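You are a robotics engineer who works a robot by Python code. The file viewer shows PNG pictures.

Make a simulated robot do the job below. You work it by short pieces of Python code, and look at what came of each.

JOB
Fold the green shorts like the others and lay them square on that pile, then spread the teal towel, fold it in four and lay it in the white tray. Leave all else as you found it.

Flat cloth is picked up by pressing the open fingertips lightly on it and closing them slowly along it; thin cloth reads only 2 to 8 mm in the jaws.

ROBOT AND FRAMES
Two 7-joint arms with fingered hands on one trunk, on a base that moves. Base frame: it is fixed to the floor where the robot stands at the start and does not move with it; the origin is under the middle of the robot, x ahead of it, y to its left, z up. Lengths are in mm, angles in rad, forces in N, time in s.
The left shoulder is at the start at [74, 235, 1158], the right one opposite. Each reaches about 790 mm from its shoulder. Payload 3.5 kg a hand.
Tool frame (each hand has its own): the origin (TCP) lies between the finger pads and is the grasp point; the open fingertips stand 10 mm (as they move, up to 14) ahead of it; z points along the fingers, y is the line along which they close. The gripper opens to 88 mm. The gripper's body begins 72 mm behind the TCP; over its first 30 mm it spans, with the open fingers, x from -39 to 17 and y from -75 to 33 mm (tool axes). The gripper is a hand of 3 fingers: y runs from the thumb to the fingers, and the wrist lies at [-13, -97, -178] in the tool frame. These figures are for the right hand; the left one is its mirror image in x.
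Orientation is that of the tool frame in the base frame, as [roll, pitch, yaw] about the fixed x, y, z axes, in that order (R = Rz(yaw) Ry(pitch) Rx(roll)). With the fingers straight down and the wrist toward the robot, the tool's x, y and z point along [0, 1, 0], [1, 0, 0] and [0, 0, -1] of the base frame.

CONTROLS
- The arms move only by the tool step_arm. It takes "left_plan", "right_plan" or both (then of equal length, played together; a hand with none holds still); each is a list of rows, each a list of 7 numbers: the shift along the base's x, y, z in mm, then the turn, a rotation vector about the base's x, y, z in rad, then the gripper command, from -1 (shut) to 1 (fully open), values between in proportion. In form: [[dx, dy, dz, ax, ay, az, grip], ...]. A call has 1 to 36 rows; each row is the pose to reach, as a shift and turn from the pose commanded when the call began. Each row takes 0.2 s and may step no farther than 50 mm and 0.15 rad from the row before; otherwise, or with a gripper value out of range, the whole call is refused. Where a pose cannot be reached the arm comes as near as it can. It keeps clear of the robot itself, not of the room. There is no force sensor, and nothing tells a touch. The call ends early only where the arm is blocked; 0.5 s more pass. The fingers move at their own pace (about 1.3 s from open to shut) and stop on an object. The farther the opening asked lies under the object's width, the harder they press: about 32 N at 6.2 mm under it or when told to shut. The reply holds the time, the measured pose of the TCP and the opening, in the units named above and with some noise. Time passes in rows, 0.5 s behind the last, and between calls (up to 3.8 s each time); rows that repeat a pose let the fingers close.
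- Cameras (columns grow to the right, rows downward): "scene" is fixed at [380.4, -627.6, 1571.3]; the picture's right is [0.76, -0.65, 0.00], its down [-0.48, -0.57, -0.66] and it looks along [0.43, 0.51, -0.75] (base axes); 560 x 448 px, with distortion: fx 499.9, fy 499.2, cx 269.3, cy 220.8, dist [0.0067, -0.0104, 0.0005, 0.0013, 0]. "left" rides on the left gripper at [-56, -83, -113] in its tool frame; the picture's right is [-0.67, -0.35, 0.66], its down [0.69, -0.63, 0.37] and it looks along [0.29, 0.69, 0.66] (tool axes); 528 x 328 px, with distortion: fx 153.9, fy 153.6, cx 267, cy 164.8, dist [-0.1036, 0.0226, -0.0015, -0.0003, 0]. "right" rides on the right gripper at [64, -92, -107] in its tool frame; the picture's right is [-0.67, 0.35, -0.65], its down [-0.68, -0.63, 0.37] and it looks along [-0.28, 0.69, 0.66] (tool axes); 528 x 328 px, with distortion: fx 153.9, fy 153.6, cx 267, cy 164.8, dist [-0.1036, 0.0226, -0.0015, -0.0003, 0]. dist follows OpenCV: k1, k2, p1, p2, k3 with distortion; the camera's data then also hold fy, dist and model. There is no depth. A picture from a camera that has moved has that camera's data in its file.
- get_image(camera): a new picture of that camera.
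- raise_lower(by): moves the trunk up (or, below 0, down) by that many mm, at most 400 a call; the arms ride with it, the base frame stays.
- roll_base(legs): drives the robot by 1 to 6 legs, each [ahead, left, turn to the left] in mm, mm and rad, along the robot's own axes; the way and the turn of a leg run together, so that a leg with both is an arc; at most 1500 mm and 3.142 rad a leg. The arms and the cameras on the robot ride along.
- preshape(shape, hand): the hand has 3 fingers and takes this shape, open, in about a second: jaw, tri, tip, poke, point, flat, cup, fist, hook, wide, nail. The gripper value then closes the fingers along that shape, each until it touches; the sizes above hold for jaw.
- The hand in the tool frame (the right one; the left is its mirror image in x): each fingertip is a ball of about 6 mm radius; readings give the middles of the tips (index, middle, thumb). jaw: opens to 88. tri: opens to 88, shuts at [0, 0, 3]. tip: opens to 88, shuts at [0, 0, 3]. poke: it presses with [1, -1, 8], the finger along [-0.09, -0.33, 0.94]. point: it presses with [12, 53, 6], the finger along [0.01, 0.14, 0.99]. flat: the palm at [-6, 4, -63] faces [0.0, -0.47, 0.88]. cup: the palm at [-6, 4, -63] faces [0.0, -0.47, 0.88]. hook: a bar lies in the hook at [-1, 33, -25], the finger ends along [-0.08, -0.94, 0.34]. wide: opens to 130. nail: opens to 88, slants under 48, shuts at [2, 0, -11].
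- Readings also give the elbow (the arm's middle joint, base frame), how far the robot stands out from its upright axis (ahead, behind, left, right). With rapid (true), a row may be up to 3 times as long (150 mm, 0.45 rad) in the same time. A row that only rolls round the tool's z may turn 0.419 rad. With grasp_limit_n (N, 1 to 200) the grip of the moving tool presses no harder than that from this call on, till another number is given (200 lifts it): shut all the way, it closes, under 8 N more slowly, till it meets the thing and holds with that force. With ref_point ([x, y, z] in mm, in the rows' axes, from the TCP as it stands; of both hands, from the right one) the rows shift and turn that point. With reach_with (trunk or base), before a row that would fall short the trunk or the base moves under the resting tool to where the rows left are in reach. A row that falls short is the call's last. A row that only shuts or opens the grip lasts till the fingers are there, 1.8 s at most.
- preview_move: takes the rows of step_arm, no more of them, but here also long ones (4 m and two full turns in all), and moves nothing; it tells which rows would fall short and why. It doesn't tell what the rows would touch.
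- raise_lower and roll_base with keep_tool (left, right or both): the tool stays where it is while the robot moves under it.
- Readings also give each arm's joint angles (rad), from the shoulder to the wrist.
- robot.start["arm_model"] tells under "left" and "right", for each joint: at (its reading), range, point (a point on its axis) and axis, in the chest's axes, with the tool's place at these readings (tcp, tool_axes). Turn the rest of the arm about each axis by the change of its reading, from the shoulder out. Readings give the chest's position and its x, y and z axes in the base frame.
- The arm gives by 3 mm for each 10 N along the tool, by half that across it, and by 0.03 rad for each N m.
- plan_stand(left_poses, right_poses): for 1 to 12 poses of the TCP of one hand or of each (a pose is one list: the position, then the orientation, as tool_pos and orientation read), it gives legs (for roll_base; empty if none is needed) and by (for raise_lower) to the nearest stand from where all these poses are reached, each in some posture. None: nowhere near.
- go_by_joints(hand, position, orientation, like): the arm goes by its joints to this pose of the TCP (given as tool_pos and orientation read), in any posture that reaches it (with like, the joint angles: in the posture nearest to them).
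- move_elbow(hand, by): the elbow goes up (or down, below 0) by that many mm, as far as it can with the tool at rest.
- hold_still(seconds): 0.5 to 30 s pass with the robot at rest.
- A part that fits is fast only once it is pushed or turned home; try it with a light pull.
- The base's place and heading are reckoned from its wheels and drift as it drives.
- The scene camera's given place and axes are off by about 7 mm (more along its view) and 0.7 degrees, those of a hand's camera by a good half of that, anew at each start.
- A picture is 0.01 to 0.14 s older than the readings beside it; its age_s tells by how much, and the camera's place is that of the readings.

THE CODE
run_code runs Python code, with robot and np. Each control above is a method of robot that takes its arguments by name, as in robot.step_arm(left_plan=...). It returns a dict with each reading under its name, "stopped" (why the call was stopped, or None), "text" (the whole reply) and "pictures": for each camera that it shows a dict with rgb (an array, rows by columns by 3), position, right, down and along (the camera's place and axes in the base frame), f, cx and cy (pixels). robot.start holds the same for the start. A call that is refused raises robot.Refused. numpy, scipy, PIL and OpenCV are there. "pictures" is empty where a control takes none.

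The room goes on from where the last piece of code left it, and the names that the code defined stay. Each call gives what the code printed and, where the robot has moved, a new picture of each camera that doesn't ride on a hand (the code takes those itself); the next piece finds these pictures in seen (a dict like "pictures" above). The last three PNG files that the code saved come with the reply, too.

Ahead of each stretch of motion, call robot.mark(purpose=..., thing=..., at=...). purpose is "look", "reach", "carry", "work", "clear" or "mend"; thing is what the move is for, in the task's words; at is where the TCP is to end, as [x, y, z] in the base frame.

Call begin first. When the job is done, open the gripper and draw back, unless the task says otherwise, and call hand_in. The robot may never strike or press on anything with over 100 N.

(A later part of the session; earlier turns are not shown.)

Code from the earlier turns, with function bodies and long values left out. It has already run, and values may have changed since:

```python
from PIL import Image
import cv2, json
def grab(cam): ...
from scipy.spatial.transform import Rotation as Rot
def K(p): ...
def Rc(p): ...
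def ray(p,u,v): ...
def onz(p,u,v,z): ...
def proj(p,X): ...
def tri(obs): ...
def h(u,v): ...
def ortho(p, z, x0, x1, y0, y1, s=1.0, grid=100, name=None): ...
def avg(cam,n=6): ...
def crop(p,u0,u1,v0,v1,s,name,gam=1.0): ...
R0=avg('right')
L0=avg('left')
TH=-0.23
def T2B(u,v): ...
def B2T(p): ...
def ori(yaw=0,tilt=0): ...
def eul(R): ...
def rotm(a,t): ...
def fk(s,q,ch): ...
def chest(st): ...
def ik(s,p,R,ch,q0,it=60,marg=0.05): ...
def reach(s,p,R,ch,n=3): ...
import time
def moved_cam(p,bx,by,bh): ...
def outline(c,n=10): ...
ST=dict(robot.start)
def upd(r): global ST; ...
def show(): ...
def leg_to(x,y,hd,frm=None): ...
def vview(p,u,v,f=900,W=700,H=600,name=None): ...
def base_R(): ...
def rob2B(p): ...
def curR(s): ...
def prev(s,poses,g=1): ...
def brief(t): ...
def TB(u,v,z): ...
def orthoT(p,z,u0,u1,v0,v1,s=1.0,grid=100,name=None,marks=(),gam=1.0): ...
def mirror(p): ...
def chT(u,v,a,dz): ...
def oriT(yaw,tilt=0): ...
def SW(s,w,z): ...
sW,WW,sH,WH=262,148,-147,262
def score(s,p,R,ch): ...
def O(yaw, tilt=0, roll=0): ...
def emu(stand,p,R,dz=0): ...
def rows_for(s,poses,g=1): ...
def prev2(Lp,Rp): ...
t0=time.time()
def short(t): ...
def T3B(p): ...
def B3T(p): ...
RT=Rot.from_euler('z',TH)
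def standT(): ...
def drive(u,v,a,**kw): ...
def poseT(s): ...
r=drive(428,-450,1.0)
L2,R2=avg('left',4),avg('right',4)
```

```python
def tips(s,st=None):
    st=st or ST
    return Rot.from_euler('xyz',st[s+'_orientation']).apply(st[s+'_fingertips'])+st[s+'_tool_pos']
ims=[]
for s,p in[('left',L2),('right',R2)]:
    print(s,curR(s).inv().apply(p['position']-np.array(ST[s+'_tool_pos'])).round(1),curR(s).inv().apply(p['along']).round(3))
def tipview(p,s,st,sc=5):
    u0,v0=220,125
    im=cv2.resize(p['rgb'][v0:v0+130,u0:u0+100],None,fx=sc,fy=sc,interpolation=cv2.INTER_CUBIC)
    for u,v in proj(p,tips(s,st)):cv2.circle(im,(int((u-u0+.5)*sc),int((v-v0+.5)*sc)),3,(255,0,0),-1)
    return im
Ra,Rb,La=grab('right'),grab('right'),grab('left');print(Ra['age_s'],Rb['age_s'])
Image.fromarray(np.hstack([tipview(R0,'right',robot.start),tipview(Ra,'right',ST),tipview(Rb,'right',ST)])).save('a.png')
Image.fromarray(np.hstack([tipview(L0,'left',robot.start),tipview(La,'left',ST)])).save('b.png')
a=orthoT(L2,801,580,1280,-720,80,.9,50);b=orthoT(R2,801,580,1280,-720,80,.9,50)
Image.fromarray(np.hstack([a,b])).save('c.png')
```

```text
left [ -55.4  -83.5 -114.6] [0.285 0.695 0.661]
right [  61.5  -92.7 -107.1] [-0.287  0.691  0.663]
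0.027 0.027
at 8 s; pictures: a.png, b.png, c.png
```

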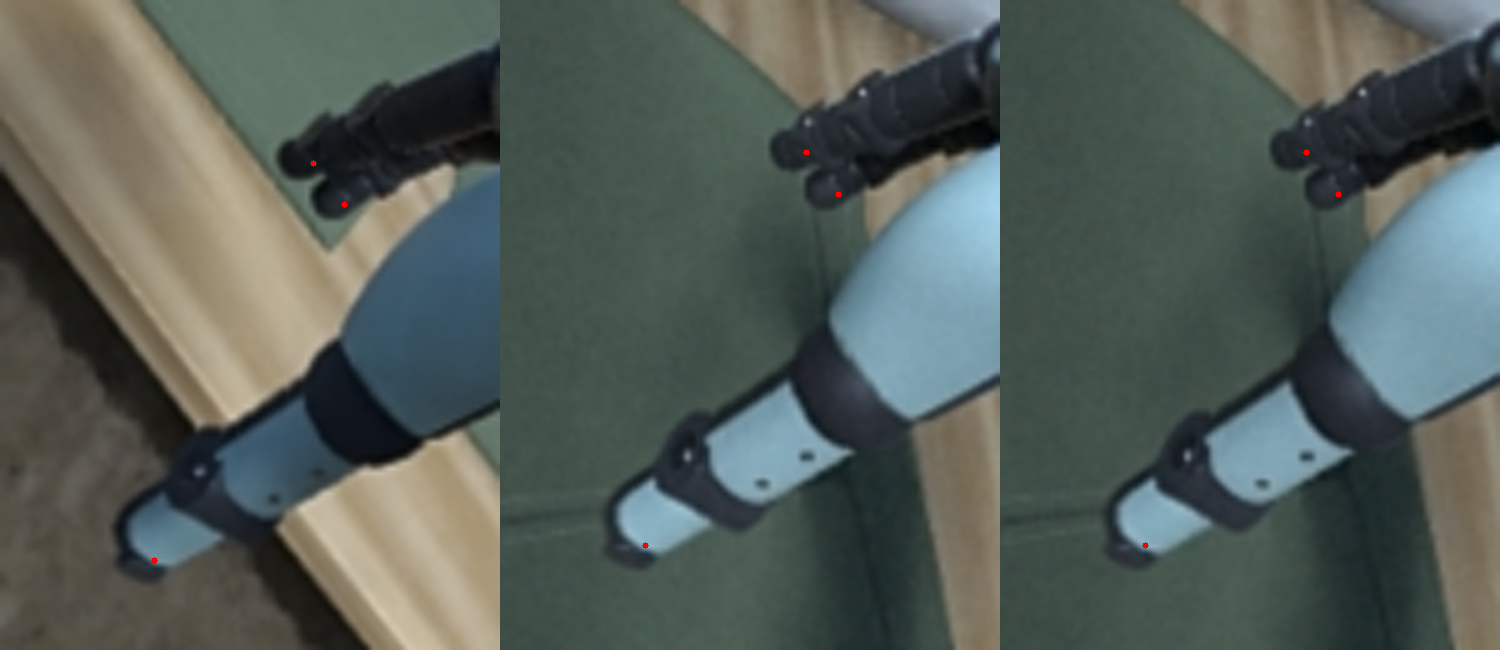

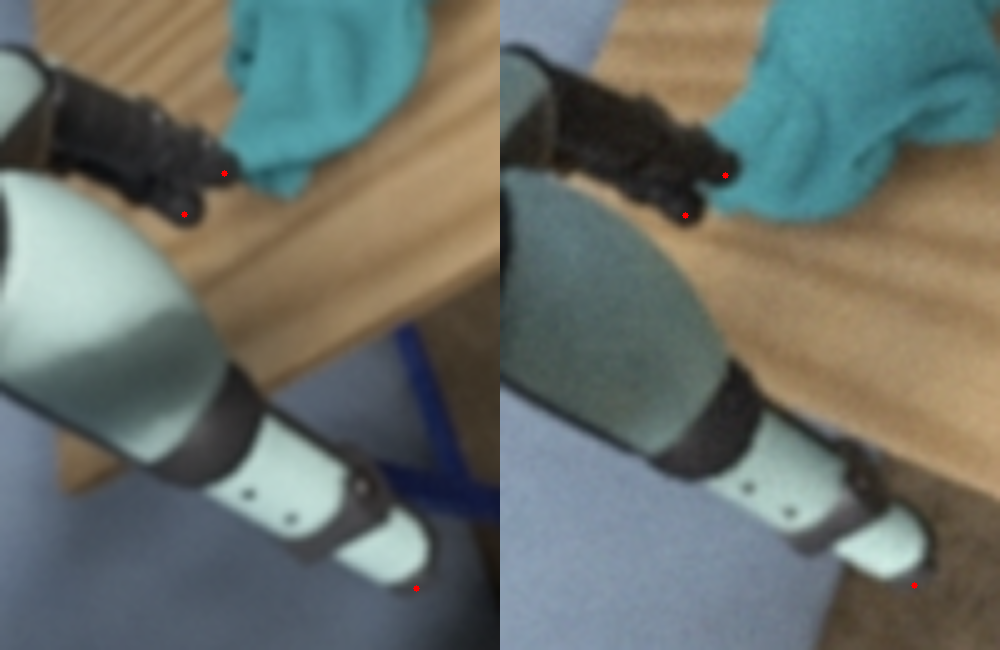

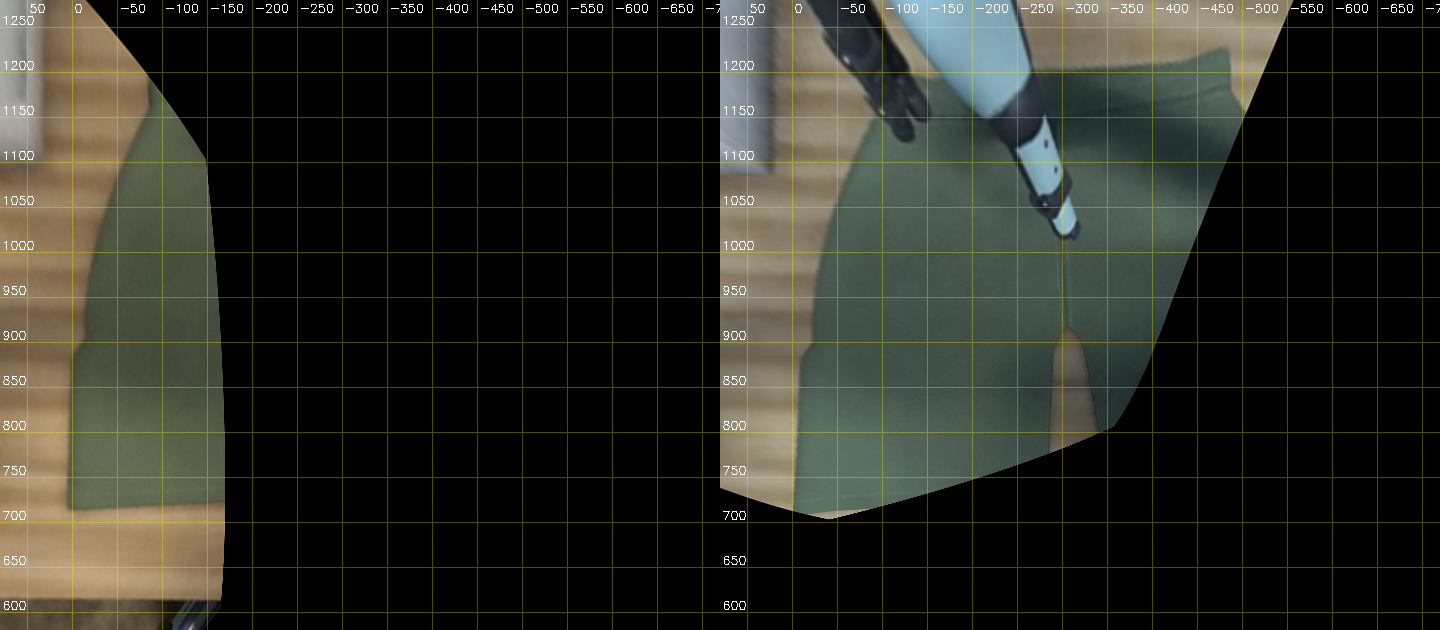

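```python
from scipy.interpolate import PchipInterpolator
from scipy.spatial.transform import Slerp
CMD={}
def sync(sides=('left','right'),g=None):
    for s in sides:
        p,R=poseT(s);CMD[s]=[p,R,CMD[s][2] if s in CMD else 88.]
sync()
def gv(w): return float(np.clip(w/44-1,-1,1))
def mkrows(s,seq):
    p0,R0_,_=CMD[s];out=[]
    for p,R,w in seq:
        out.append([float(x) for x in RT.apply(np.array(p)-p0)]+[float(x) for x in RT.apply((R*R0_.inv()).as_rotvec())]+[gv(w)])
    return out
def curve(s,wps):
    pts=[CMD[s]]+list(wps);n=len(pts);t=np.arange(n)
    fp=PchipInterpolator(t,np.array([q[0] for q in pts],float)) if n>2 else (lambda x:pts[0][0]+(np.array(pts[1][0])-pts[0][0])*x)
    sl=Slerp(t,Rot.concatenate([q[1] for q in pts]))
    return lambda x:(np.array(fp(x)),sl(min(max(x,0),n-1)),float(np.interp(x,t,[q[2] for q in pts])))
def plan(left=None,right=None,v=35,om=0.11,ease=True):
    W={s:w for s,w in(('left',left),('right',right)) if w}
    n=len(list(W.values())[0]);cv={s:curve(s,w) for s,w in W.items()}
    xs=np.linspace(0,n,40*n+1);c=np.zeros(len(xs)-1)+1e-4
    for s in cv:
        q=[cv[s](x) for x in xs]
        c=np.maximum(c,[max(np.linalg.norm(b[0]-a[0])/v,(b[1]*a[1].inv()).magnitude()/om,abs(b[2]-a[2])/14) for a,b in zip(q,q[1:])])
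    cs=np.r_[0,np.cumsum(c)];N=int(np.ceil(cs[-1]+(1 if ease else 0)))
    wts=np.ones(N)
    if ease and N>2:wts[0]=wts[-1]=.5
    ts=np.interp(np.cumsum(wts)/wts.sum()*cs[-1],cs,xs)
    return {s:[cv[s](x) for x in ts] for s in cv}
def pv(pl):
    n=len(list(pl.values())[0]);idx=np.unique(np.linspace(0,n-1,min(n,36)).round().astype(int))
    t=robot.preview_move(**{s+'_plan':mkrows(s,[q[i] for i in idx]) for s,q in pl.items()})['text']
    return '\n'.join(l for l in t.split('\n') if 'fingertips at' not in l)
def run(pl,check=True,**kw):
    if check:
        t=pv(pl)
        if 'short' in t: print('PREVIEW',t);return None
    n=len(list(pl.values())[0])
    for i in range(0,n,36):
        part={s:q[i:i+36] for s,q in pl.items()}
        r=upd(robot.step_arm(**{s+'_plan':mkrows(s,q) for s,q in part.items()},**kw))
        for s,q in part.items():CMD[s]=list(q[-1])
        extra=[l for l in r['text'].split('\n') if ':' not in l or l.split(':')[0] not in r]
        if extra:print('NOTE',extra)
        if r.get('stopped') or any('short' in l for l in extra):
            sync(pl.keys());break
    rep(pl.keys());return r
def tipsT(s): return np.array([B3T(x) for x in tips(s)])
def rep(sides=('left','right')):
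    for s in sides:
        p,R=poseT(s);print(s,'t',ST['clock'],'pos',p.round(1),'err',(p-CMD[s][0]).round(1),'rot',round((R*CMD[s][1].inv()).magnitude(),3),'w',ST[s+'_grip_width'],'tipz',tipsT(s)[:,2].round(1),'elbow',B3T(ST[s+'_elbow']).round())
def mark(pu,th,p): robot.mark(purpose=pu,thing=th,at=[float(x) for x in T3B(p).round()])
RL,RR=O(2.2,0,-.1),O(1.3,0,.1)
pl=plan(left=[([700,0,930],O(1.7,0,-.06),60),([740,-33,838],RL,40)],right=[([1080,-165,895],O(1.2,0,.06),60),([1158,-120,838],RR,40)])
print(len(pl['left']),pv(pl))
```

```text
13 every row is in reach
at 8 s; pictures: scene
```

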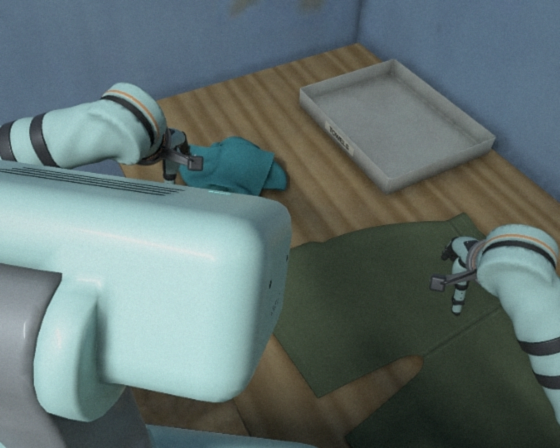

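```python
mark('reach','green shorts',[1158,-120,838])
r=run(pl);print(ST['left_fingertips'],ST['right_fingertips'],ST['chest position'],ST['left_joint angles'],ST['right_joint angles'])
L3,R3=avg('left',4),avg('right',4);ST3=dict(ST)
def handpics(n=3):
    l,r=avg('left',n),avg('right',n)
    a=cv2.resize(l['rgb'],None,fx=2,fy=2,interpolation=cv2.INTER_CUBIC);b=cv2.resize(r['rgb'],None,fx=2,fy=2,interpolation=cv2.INTER_CUBIC)
    Image.fromarray(np.vstack([a,b])).save('hands.png');return l,r
handpics()
a=orthoT(L3,802,650,850,-120,80,3,25,marks=tipsT('left'));b=orthoT(R3,802,1050,1250,-220,-20,3,25,marks=tipsT('right'))
Image.fromarray(np.hstack([a,b])).save('c.png')
```

```text
left t 12.1 pos [738.3 -33.9 839.8] err [-1.7 -0.9  1.8] rot 0.002 w 39.8 tipz [835.7 837.6 837.8] elbow [ 543. -100. 1158.]
right t 12.1 pos [1156.7 -120.8  839.9] err [-1.3 -0.8  1.9] rot 0.002 w 39.0 tipz [836.8 838.  838. ] elbow [ 913. -414. 1019.]
[[-5.3, 26.7, 3.6], [9.2, 25.4, 3.2], [-0.7, -27.0, 1.9]] [[4.8, 26.5, 2.7], [-9.0, 26.0, 2.9], [-0.1, -26.9, 1.9]] [331.5, -526.1, 1147.3] [1.855, 0.017, -2.005, 0.927, 2.344, -1.895, 3.032] [0.99, 0.654, -0.079, 0.75, 1.166, -1.234, -0.227]
at 12 s; pictures: scene, hands.png, c.png
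```

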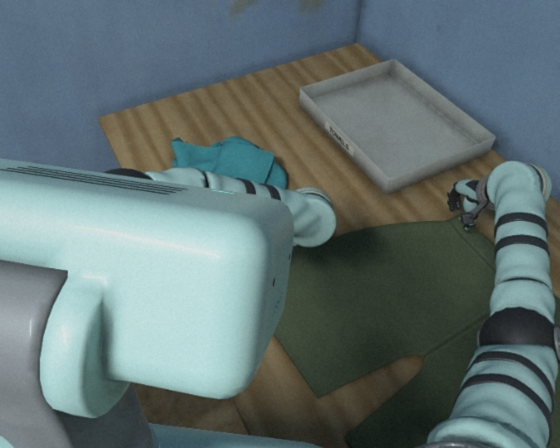

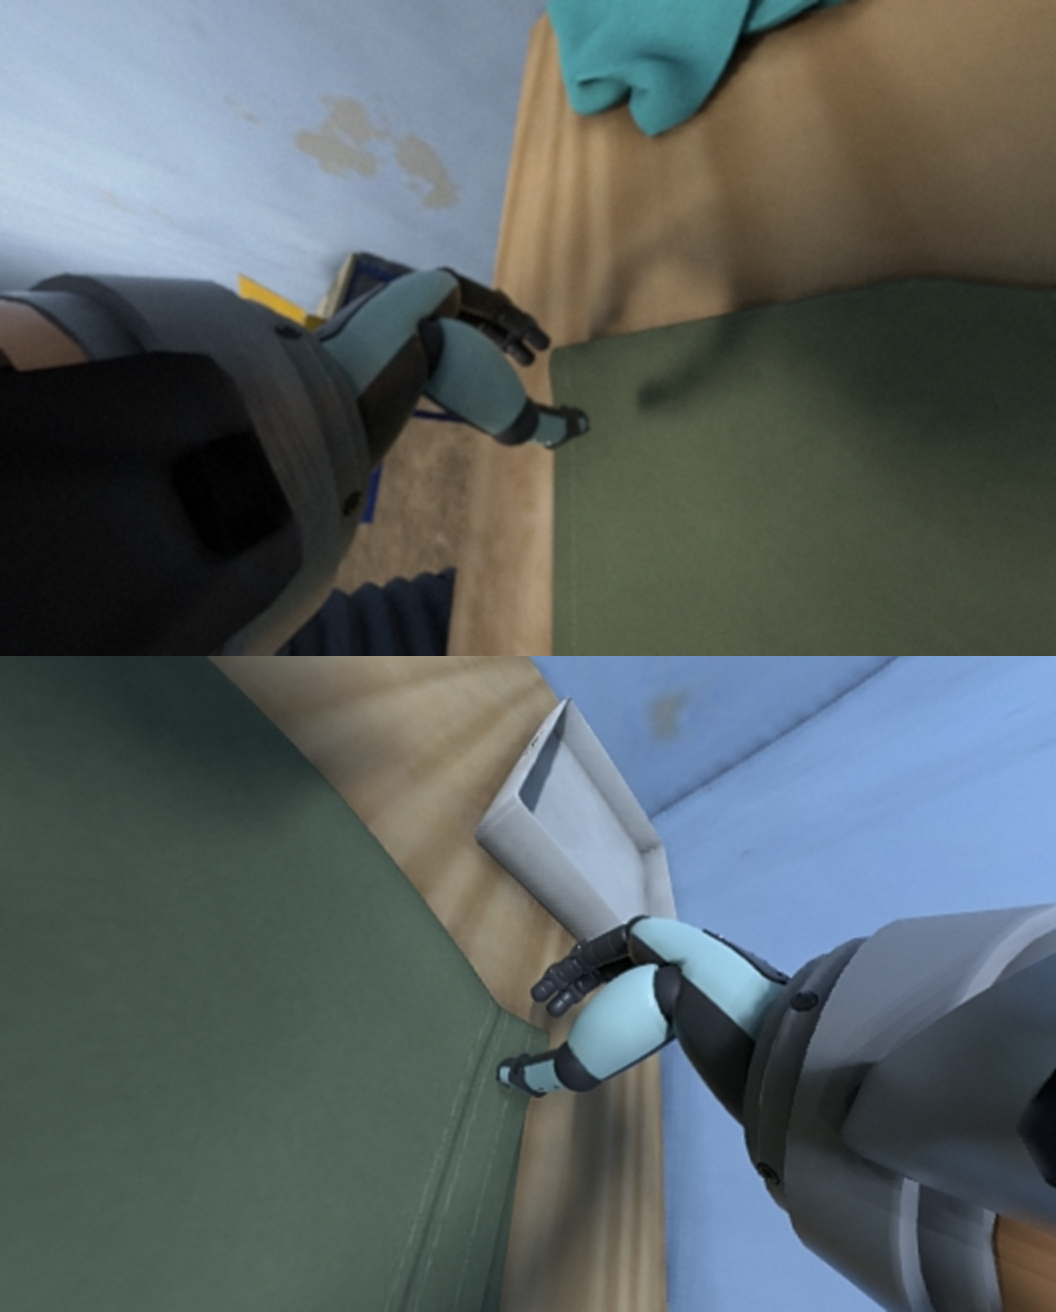

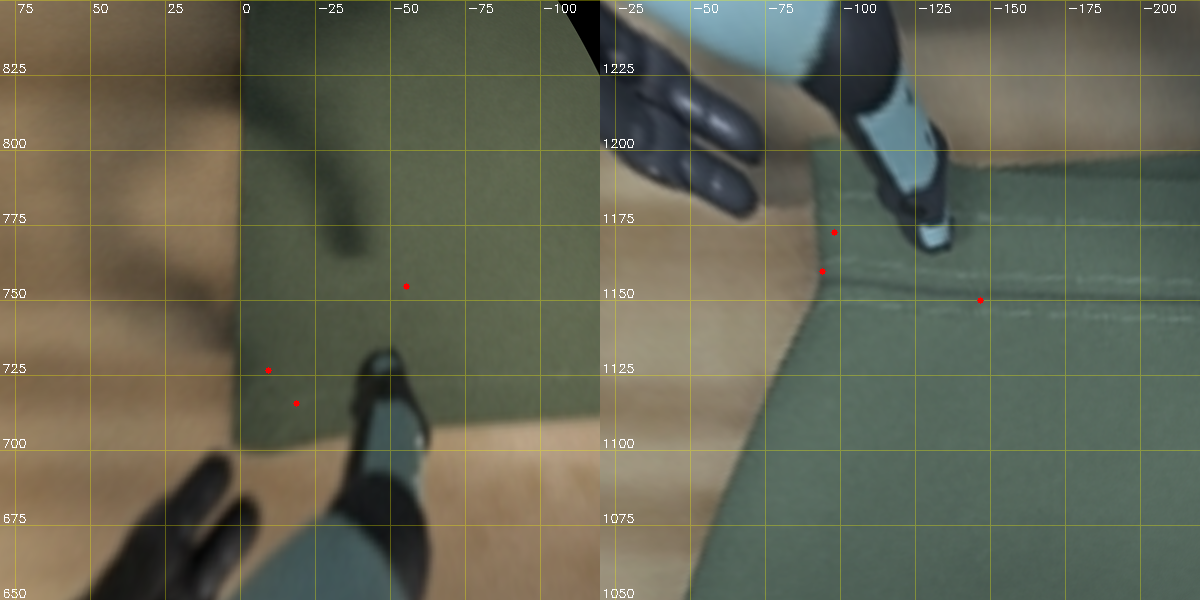

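```python
def fix(p,s):
    q=dict(p)
    if s=='right': q['position']=p['position']+3.3*p['right']+0.6*p['down']
    return q
def triT(obs):
    X,e=tri(obs);return B3T(X).round(1),e
R2f,R3f=fix(R2,'right'),fix(R3,'right')
print('hem corner',triT([(L2,*h(737,386)),(L3,*h(551,349))]))
print('notch',triT([(L2,*h(773,245)),(L3,*h(905,278)),(R2f,*h(365,156))]))
print('tray bottom',triT([(L2,*h(765,117)),(R2f,*h(521,215)),(R3f,*h(476,182))]))
print('seam',triT([(L2,*h(913,22)),(R3f,*h(498,350))]))
print('tray top',triT([(L2,*h(759,88)),(R2f,*h(540,192)),(R3f,*h(520,136))]))
# table edge seen from two heights
for z in[795,800,805]:
    print(z,[B3T(onz(L3,*h(u,v),z)).round(1) for u,v in[(447,640),(465,420),(515,120)]],[B3T(onz(L2,*h(u,v),z)).round(1) for u,v in[(600,432),(800,515),(1000,602)]])
```

```text
hem corner (array([ 7.111e+02, -8.000e-01,  8.129e+02]), [1.8, 1.8])
notch (array([880. ,  -1.6, 795.8]), [5.0, 9.4, 5.6])
tray bottom (array([1100.6,   34.4,  794.8]), [1.7, 2.9, 2.2])
seam (array([1162.8,  -87.9,  799. ]), [2.3, 2.3])
tray top (array([1097. ,   35.1,  845. ]), [0.6, 2.4, 2.3])
795 [array([ 603.2, -211.2,  795. ]), array([589.6, -44.7, 795. ]), array([600.7, 358.2, 795. ])] [array([616.1, 144.6, 795. ]), array([615.4, -69.8, 795. ]), array([ 617. , -156.8,  795. ])]
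800 [array([ 611. , -206.3,  800. ]), array([597.9, -45.3, 800. ]), array([608.6, 344.4, 800. ])] [array([616.5, 141.7, 800. ]), array([615.8, -69.8, 800. ]), array([ 617.4, -155.6,  800. ])]
805 [array([ 618.9, -201.4,  805. ]), array([606.2, -45.8, 805. ]), array([616.6, 330.6, 805. ])] [array([616.9, 138.7, 805. ]), array([616.2, -69.8, 805. ]), array([ 617.7, -154.5,  805. ])]
at 12 s; pictures: none, as the robot has not moved
```

```python
RL,RR=O(2.2,0,-.03),O(1.3,0,.03)
PL=np.array([744,-34,0.]);PR=np.array([1163,-123,0.])
mark('reach','green shorts',PR+[0,0,812])
zs=[826,818,814,812.5]
r=run({'left':[(PL+[0,0,z],RL,40) for z in zs],'right':[(PR+[0,0,z],RR,40) for z in zs]})
print(ST['left_fingertips'],ST['right_fingertips'],ST['chest position'])
def closeup(n=3,sc=5,sides=('left','right')):
    ims=[];ps=[]
    for s in sides:
        p=avg(s,n);ps.append(p);u0=215 if s=='left' else 175
        ims.append(cv2.resize(p['rgb'][125:265,u0:u0+140],None,fx=sc,fy=sc,interpolation=cv2.INTER_CUBIC))
    Image.fromarray((255*(np.hstack(ims)/255.)**.75).astype(np.uint8)).save('close.png');return ps
L4,R4=closeup()
```

```text
left t 14.0 pos [742.2 -34.8 814.4] err [-1.8 -0.8  1.9] rot 0.003 w 39.8 tipz [810.6 811.5 812.5] elbow [ 550. -114. 1154.]
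right t 14.0 pos [1161.5 -124.1  814.4] err [-1.5 -1.1  1.9] rot 0.002 w 39.2 tipz [811.5 811.7 812.5] elbow [ 913. -393. 1038.]
[[-5.3, 26.7, 3.6], [9.2, 25.4, 3.2], [-0.7, -27.0, 1.9]] [[4.8, 26.5, 2.7], [-9.0, 26.0, 2.9], [-0.1, -26.9, 1.9]] [331.4, -526.3, 1148.1]
at 14 s; pictures: scene, close.png
```

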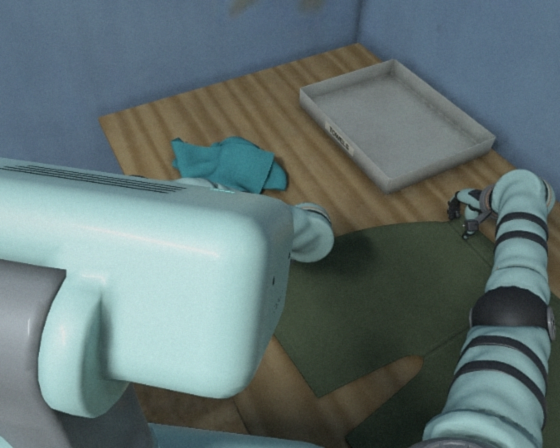

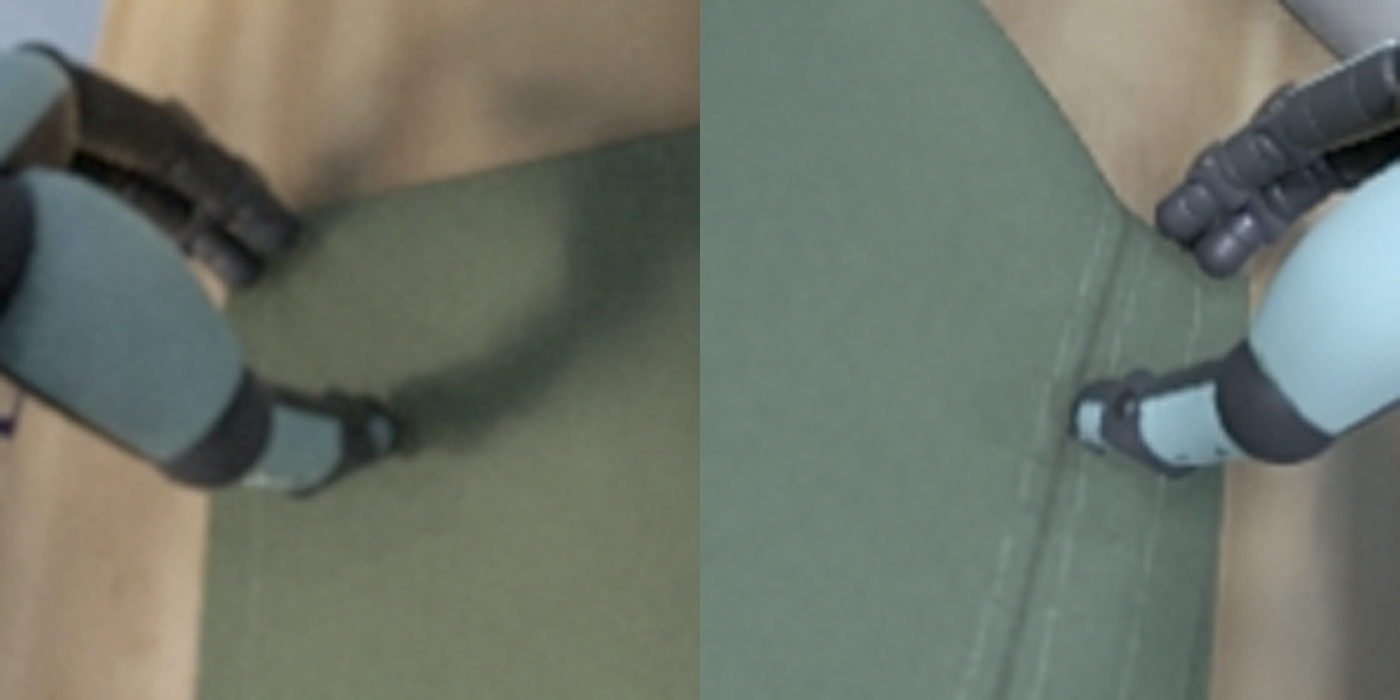

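```python
for s in CMD: CMD[s][0]=CMD[s][0]+[-1.6,-0.9,1.9]
PL=np.array([742,-35,0.]);PR=np.array([1162,-126,0.])
zs=[811.5,810]
r=run({'left':[(PL+[0,0,z],RL,40) for z in zs],'right':[(PR+[0,0,z],RR,40) for z in zs]})
print(ST['left_fingertips'],ST['right_fingertips'],ST['chest position'])
L4,R4=closeup()
```

```text
left t 14.9 pos [741.6 -35.  811.5] err [-0.4  0.   1.5] rot 0.003 w 39.8 tipz [807.8 808.6 809.5] elbow [ 551. -114. 1150.]
right t 14.9 pos [1161.9 -126.3  812.3] err [-0.1 -0.3  2.3] rot 0.002 w 38.9 tipz [809.5 808.  809.2] elbow [ 912. -392. 1040.]
[[-5.3, 26.7, 3.6], [9.2, 25.4, 3.2], [-0.7, -27.0, 1.9]] [[4.8, 26.5, 2.7], [-8.4, 26.1, 4.6], [1.0, -26.2, 3.1]] [329.9, -526.6, 1148.3]
at 15 s; pictures: scene, close.png
```

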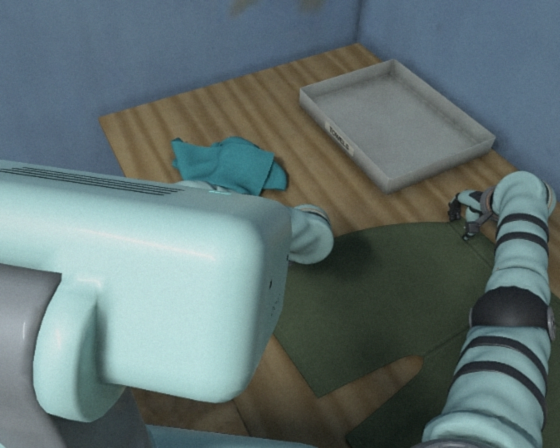

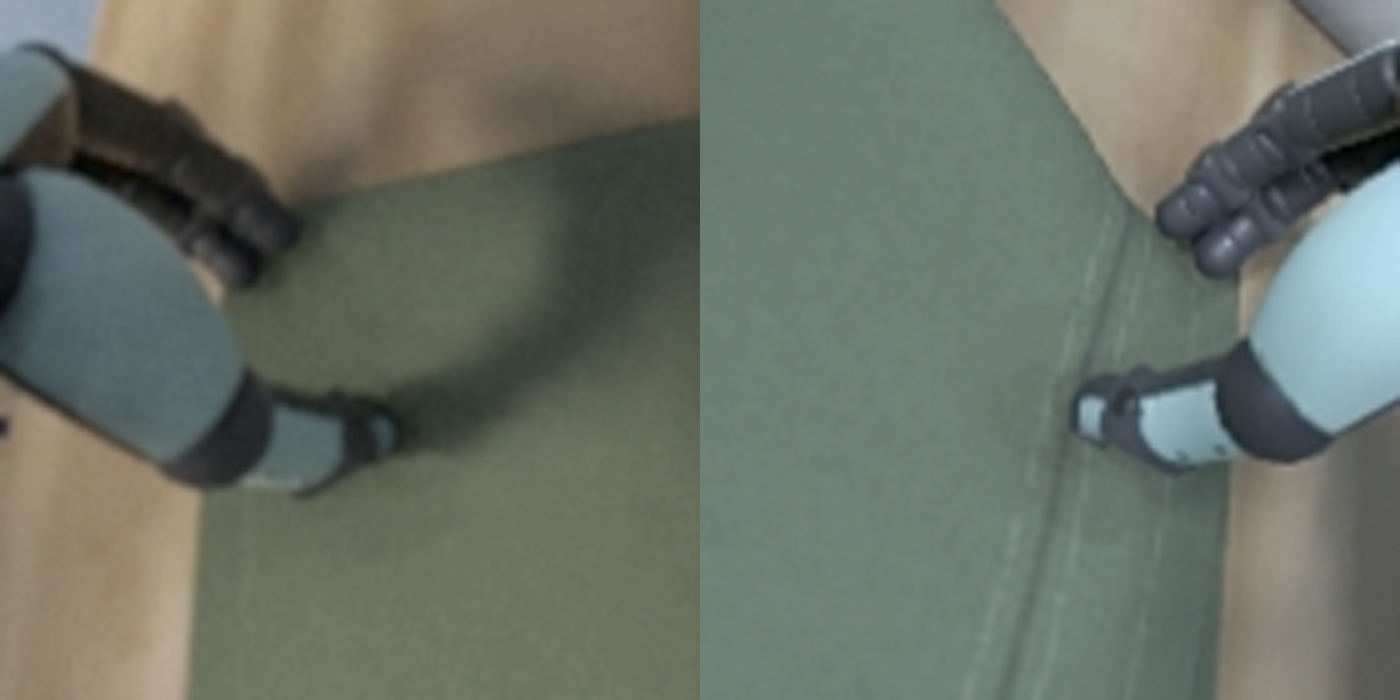

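```python
def pinch_rows(s,w0,share=0.5,step=5,dz=0,hold=1):
    p,R,_=CMD[s];d=R.apply([0,1,0]);d[2]=0;d/=np.linalg.norm(d)
    n=int(np.ceil(w0/step));out=[]
    for i in range(1,n+1):
        w=w0*(1-i/n);out.append((p-d*share*min(w0-w,w0-4)+[0,0,dz*i/n],R,w))
    return out+[out[-1]]*hold
mark('reach','green shorts',PR+[-5,-17,810])
r=run({s:pinch_rows(s,40) for s in('left','right')})
print(ST['left_fingertips'],ST['right_fingertips'])
L5,R5=closeup()
```

```text
left t 17.5 pos [752.4 -49.8 811.7] err [-0.2 -0.2  1.7] rot 0.001 w 0.0 tipz [807.7 809.7 808.6] elbow [ 557. -127. 1143.]
right t 17.5 pos [1156.2 -143.6  812.7] err [-1.  -0.3  2.7] rot 0.002 w 3.8 tipz [809.7 811.1 812.6] elbow [ 913. -423. 1012.]
[[-5.5, 1.3, 3.8], [9.8, 0.5, 2.3], [0.9, -1.4, 3.1]] [[5.3, 10.0, 2.9], [-10.2, 5.3, 1.9], [2.5, -1.5, 0.0]]
at 18 s; pictures: scene, close.png
```

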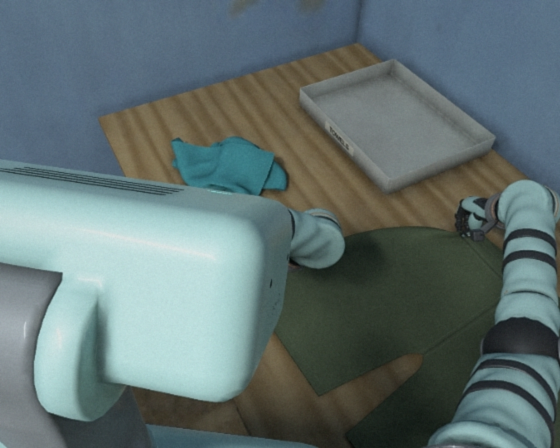

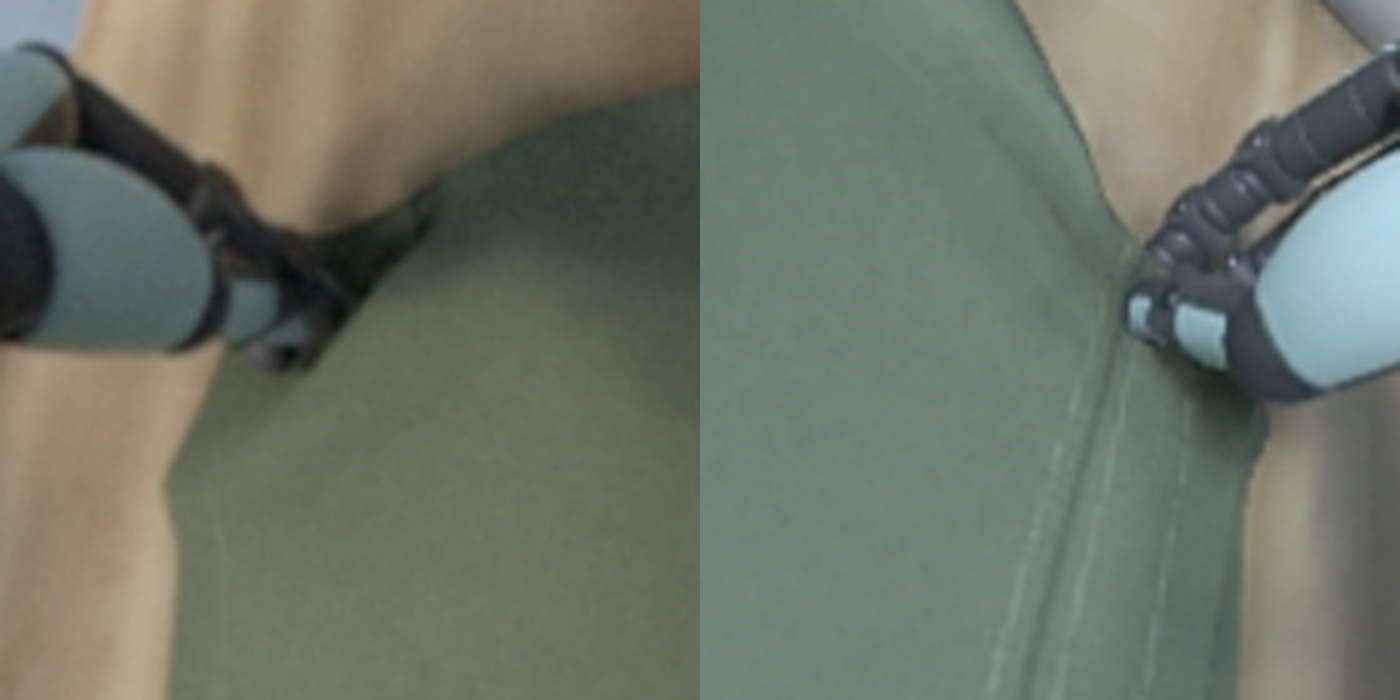

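```python
mark('work','green shorts',CMD['right'][0]+[0,-3,25])
r=run({s:[(CMD[s][0]+[0,-z*.12,z],CMD[s][1],0) for z in(6,15,27)] for s in('left','right')})
print(ST['left_fingertips'],ST['right_fingertips'])
L6,R6=closeup();handpics()
```

```text
left t 19.7 pos [752.8 -52.9 837.2] err [ 0.2 -0.1  0.2] rot 0.003 w 0.0 tipz [835.1 834.2 836.6] elbow [ 558. -129. 1173.]
right t 19.7 pos [1157.  -147.1  836.9] err [-0.2 -0.5 -0.1] rot 0.002 w 0.6 tipz [832.5 835.1 836.1] elbow [ 918. -433. 1013.]
[[-5.5, -1.9, 1.9], [8.7, 1.5, 3.3], [1.9, 1.4, 0.7]] [[4.4, 9.3, 4.3], [-6.1, 5.1, 2.0], [3.3, -1.6, 0.7]]
at 26 s; pictures: scene, close.png, hands.png
```

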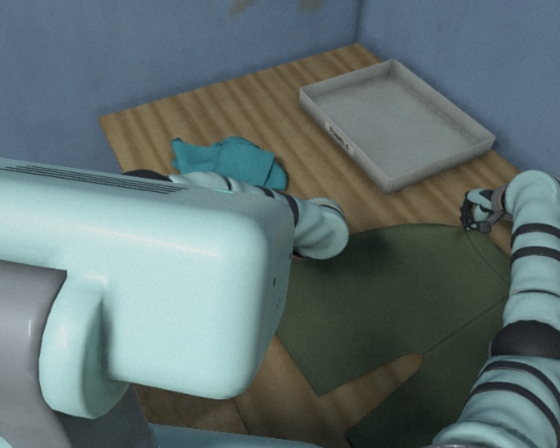

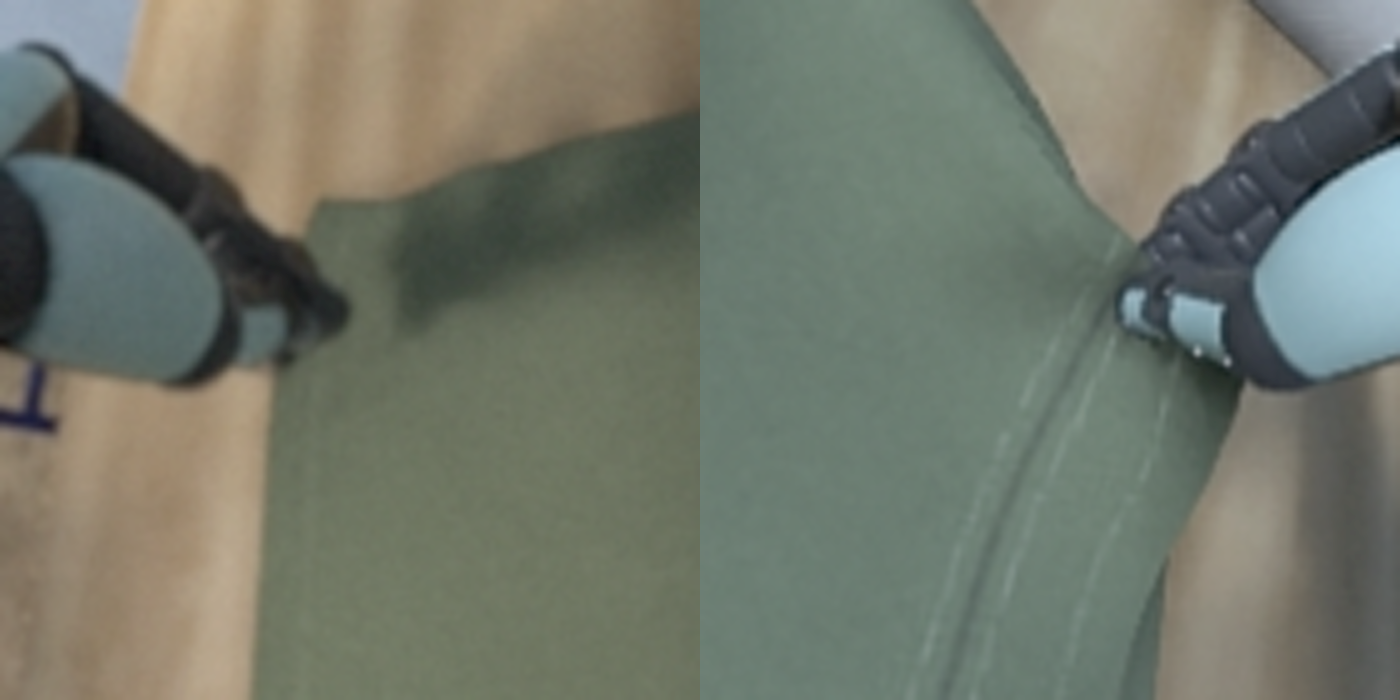

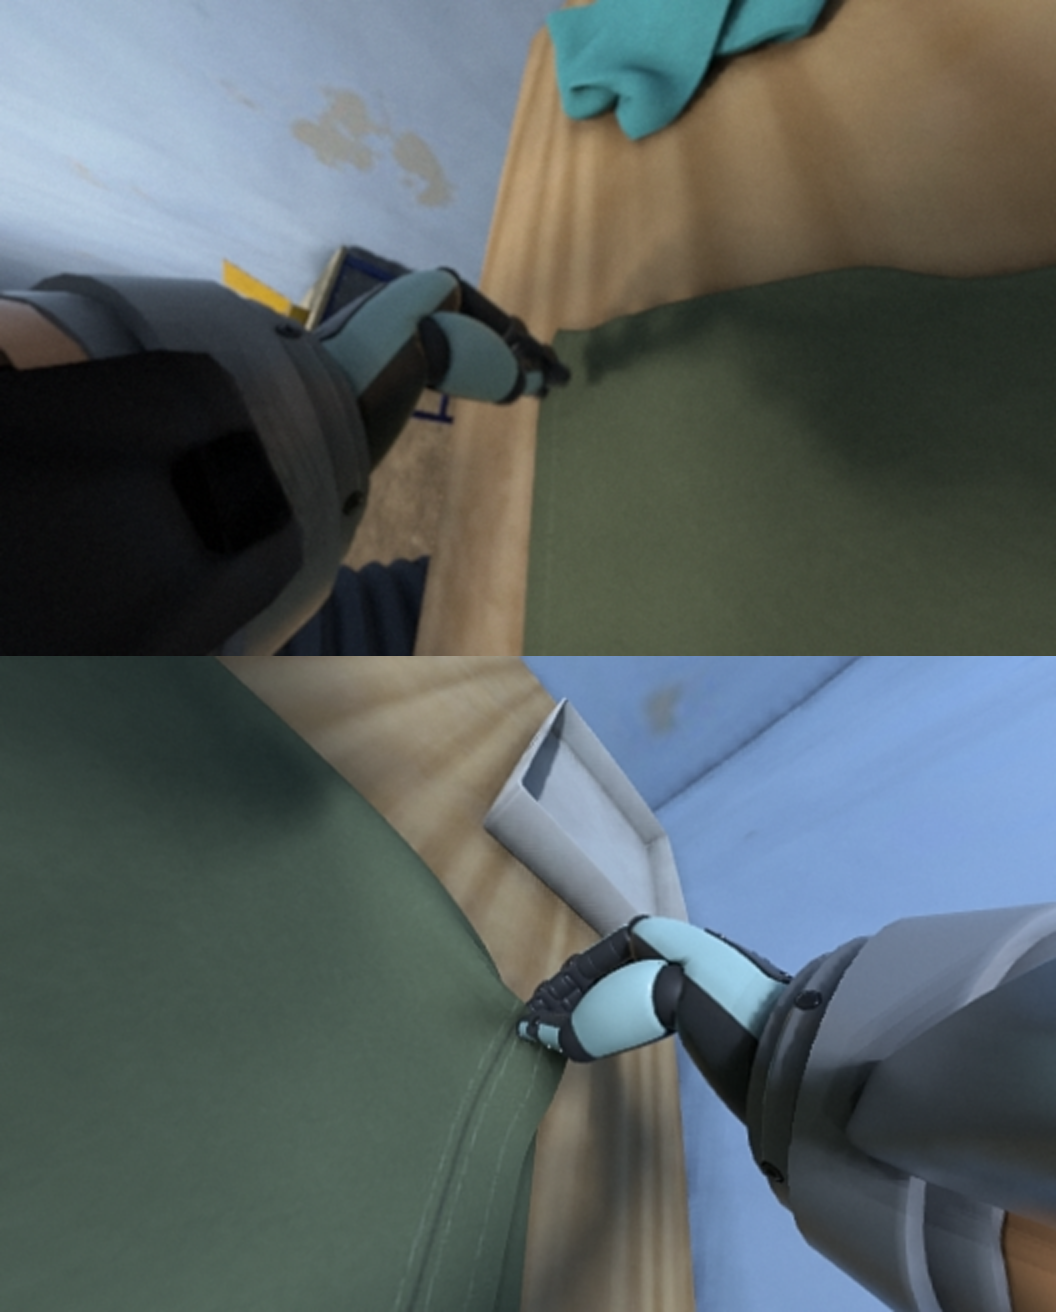

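```python
a=orthoT(L6,804,650,850,-120,80,3,25,marks=tipsT('left'));b=orthoT(L3,804,650,850,-120,80,3,25)
Image.fromarray(np.hstack([a,b])).save('c.png')
print(O(2.2,-0.03,-.05).apply([[-5.3,26.7,3.6],[9.2,25.4,3.2],[-0.7,-27.0,1.9]]).round(1))
print(O(2.2,-0.03,0).apply([[-5.3,26.7,3.6],[9.2,25.4,3.2],[-0.7,-27.0,1.9]]).round(1))
```

```text
[[-11.5  24.5  -4.7]
 [-22.5  15.   -3.5]
 [ 16.4 -21.5  -1.1]]
[[-11.4  24.6  -4.4]
 [-22.3  15.   -4. ]
 [ 16.5 -21.5  -1.1]]
at 26 s; pictures: c.png
```

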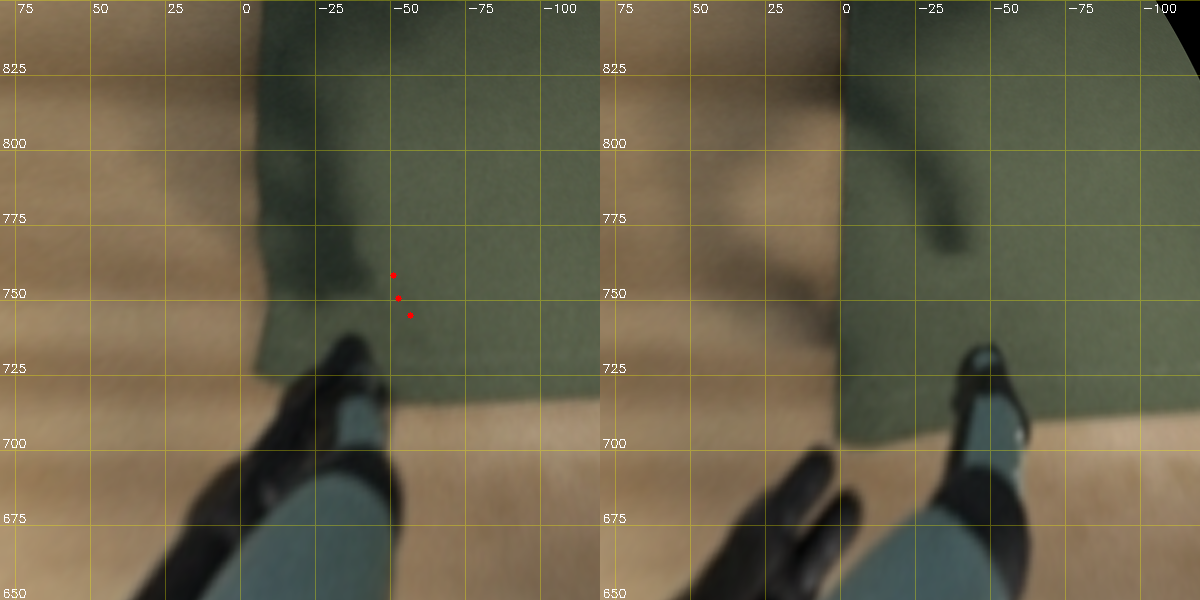

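```python
RL=O(2.2,0.04,-.02);PL=np.array([750,-48,0.])
mark('mend','green shorts',PL+[0,0,809])
r=run({'left':[(PL+[1,-2,834],O(2.2,.02,-.02),25),(PL+[0,0,830],RL,46),(PL+[0,0,823],RL,46),(PL+[0,0,816],RL,46),(PL+[0,0,811.5],RL,46),(PL+[0,0,809],RL,46)]})
print(ST['left_fingertips'],ST['right_fingertips'],ST['right_grip_width'])
L7,R7=closeup(2)
```

```text
PREVIEW left hand would fall short: row 2, 3, 4 (row 2: the arm would meet the robot's body; short by 5.0 mm and 0.017 rad; another posture of the arm reaches the last pose; with reach_with the robot looks for a place from which the rows are in reach)
[[-5.5, -1.9, 1.9], [8.7, 1.5, 3.3], [1.9, 1.4, 0.7]] [[4.4, 9.3, 4.3], [-6.1, 5.1, 2.0], [3.3, -1.6, 0.7]] 0.6
at 26 s; pictures: scene, close.png
```

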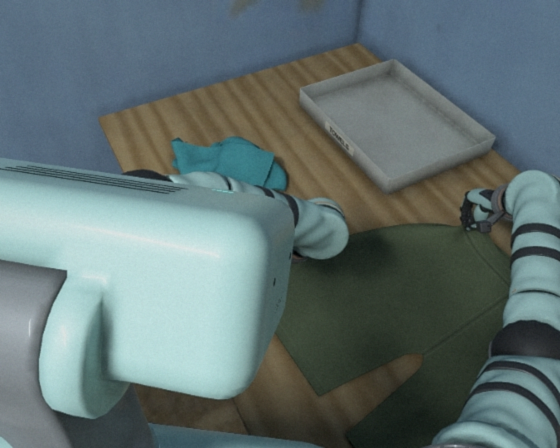

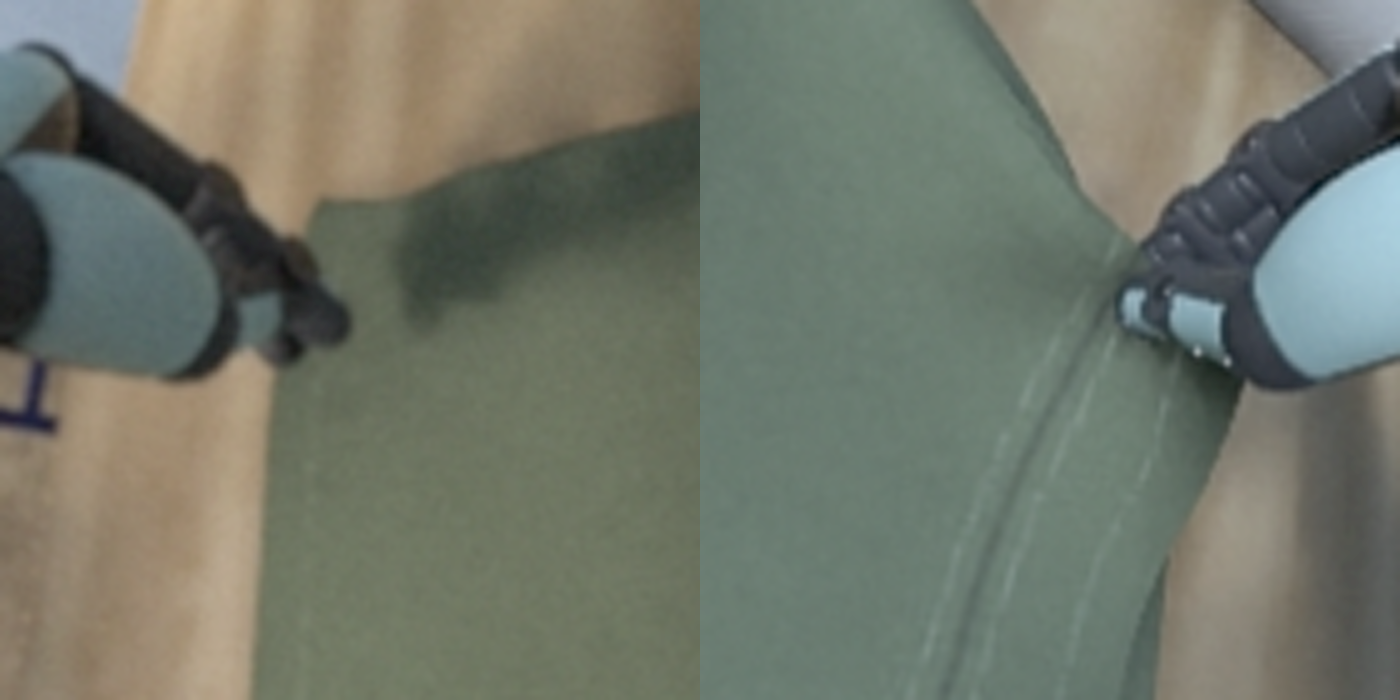

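```python
RL=O(2.03,0.04,-.02);PL=np.array([747,-48,0.])
mark('mend','green shorts',PL+[0,0,809])
seq=[(PL+[3,-3,834],O(2.13,.01,-.02),22),(PL+[0,0,830],O(2.05,.03,-.02),46),(PL+[0,0,823],RL,46),(PL+[0,0,816],RL,46),(PL+[0,0,811.5],RL,46),(PL+[0,0,809],RL,46)]
t=pv({'left':seq+[(PL+[9,-19,809],RL,0),(PL+[12,-40,880],O(1.8,.1,-.05),0),(PL+[15,-110,980],O(1.4,.1,-.1),0)]});print(t)
if 'short' not in t:
    r=run({'left':seq})
    print(ST['left_fingertips'],ST['right_fingertips'],ST['right_grip_width'])
    L7,R7=closeup(2)
```

```text
every row is in reach
left t 27.6 pos [746.9 -48.2 811.9] err [-0.1 -0.2  2.9] rot 0.006 w 45.0 tipz [808.7 809.8 808.9] elbow [ 548. -109. 1153.]
[[-5.2, 29.4, 4.2], [8.9, 29.1, 3.3], [0.2, -29.1, 1.9]] [[4.4, 9.3, 4.3], [-6.1, 5.1, 2.0], [3.3, -1.6, 0.7]] 0.6
at 28 s; pictures: scene, close.png
```

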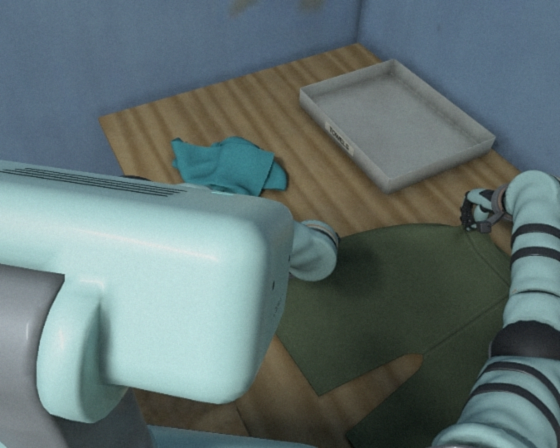

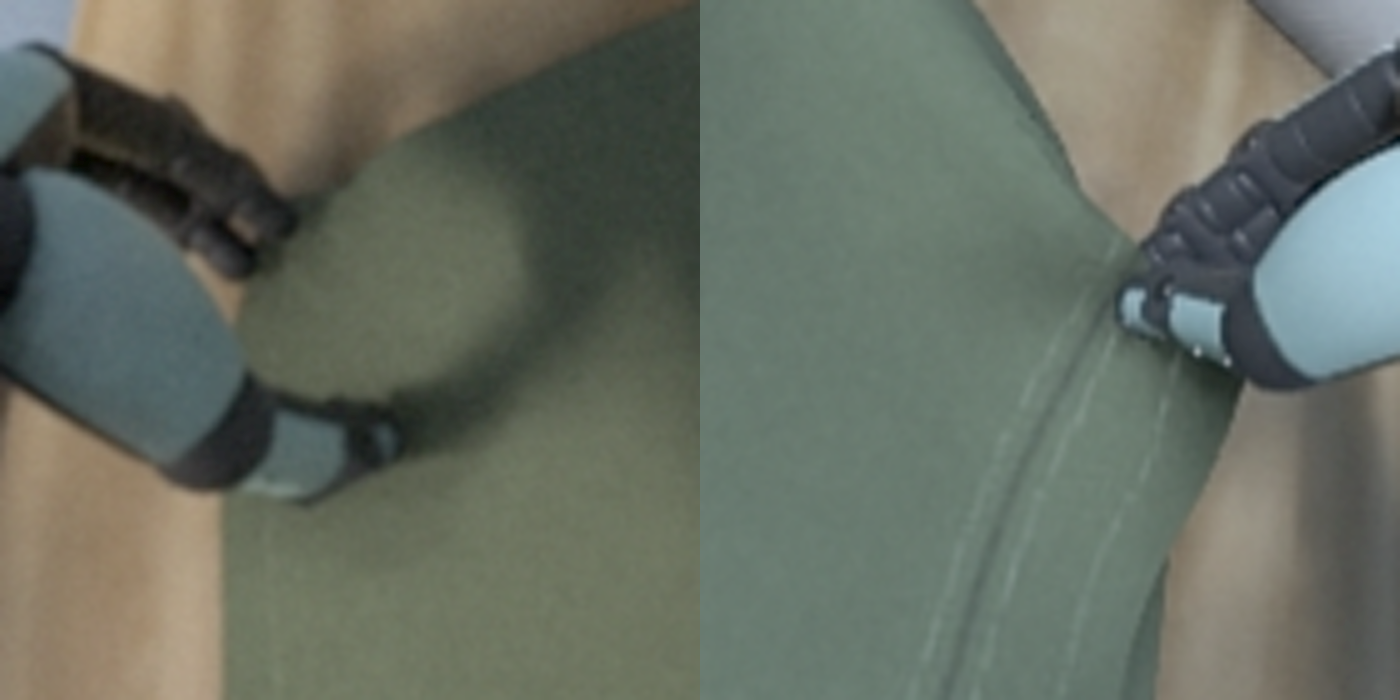

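```python
r=run({'left':pinch_rows('left',46,share=.35,step=4.6)})
print(ST['left_fingertips'],ST['right_fingertips'],ST['right_grip_width'])
L7,R7=closeup(2)
```

```text
left t 30.3 pos [753.2 -61.  809.6] err [-0.3  0.2  0.6] rot 0.004 w 6.6 tipz [809.4 810.4 812.5] elbow [ 553. -120. 1148.]
[[-4.8, 5.6, 0.3], [10.2, 5.0, -0.4], [-1.7, 5.2, -2.7]] [[4.4, 9.3, 4.3], [-6.1, 5.1, 2.0], [3.9, -1.8, 1.4]] 0.6
at 31 s; pictures: scene, close.png
```

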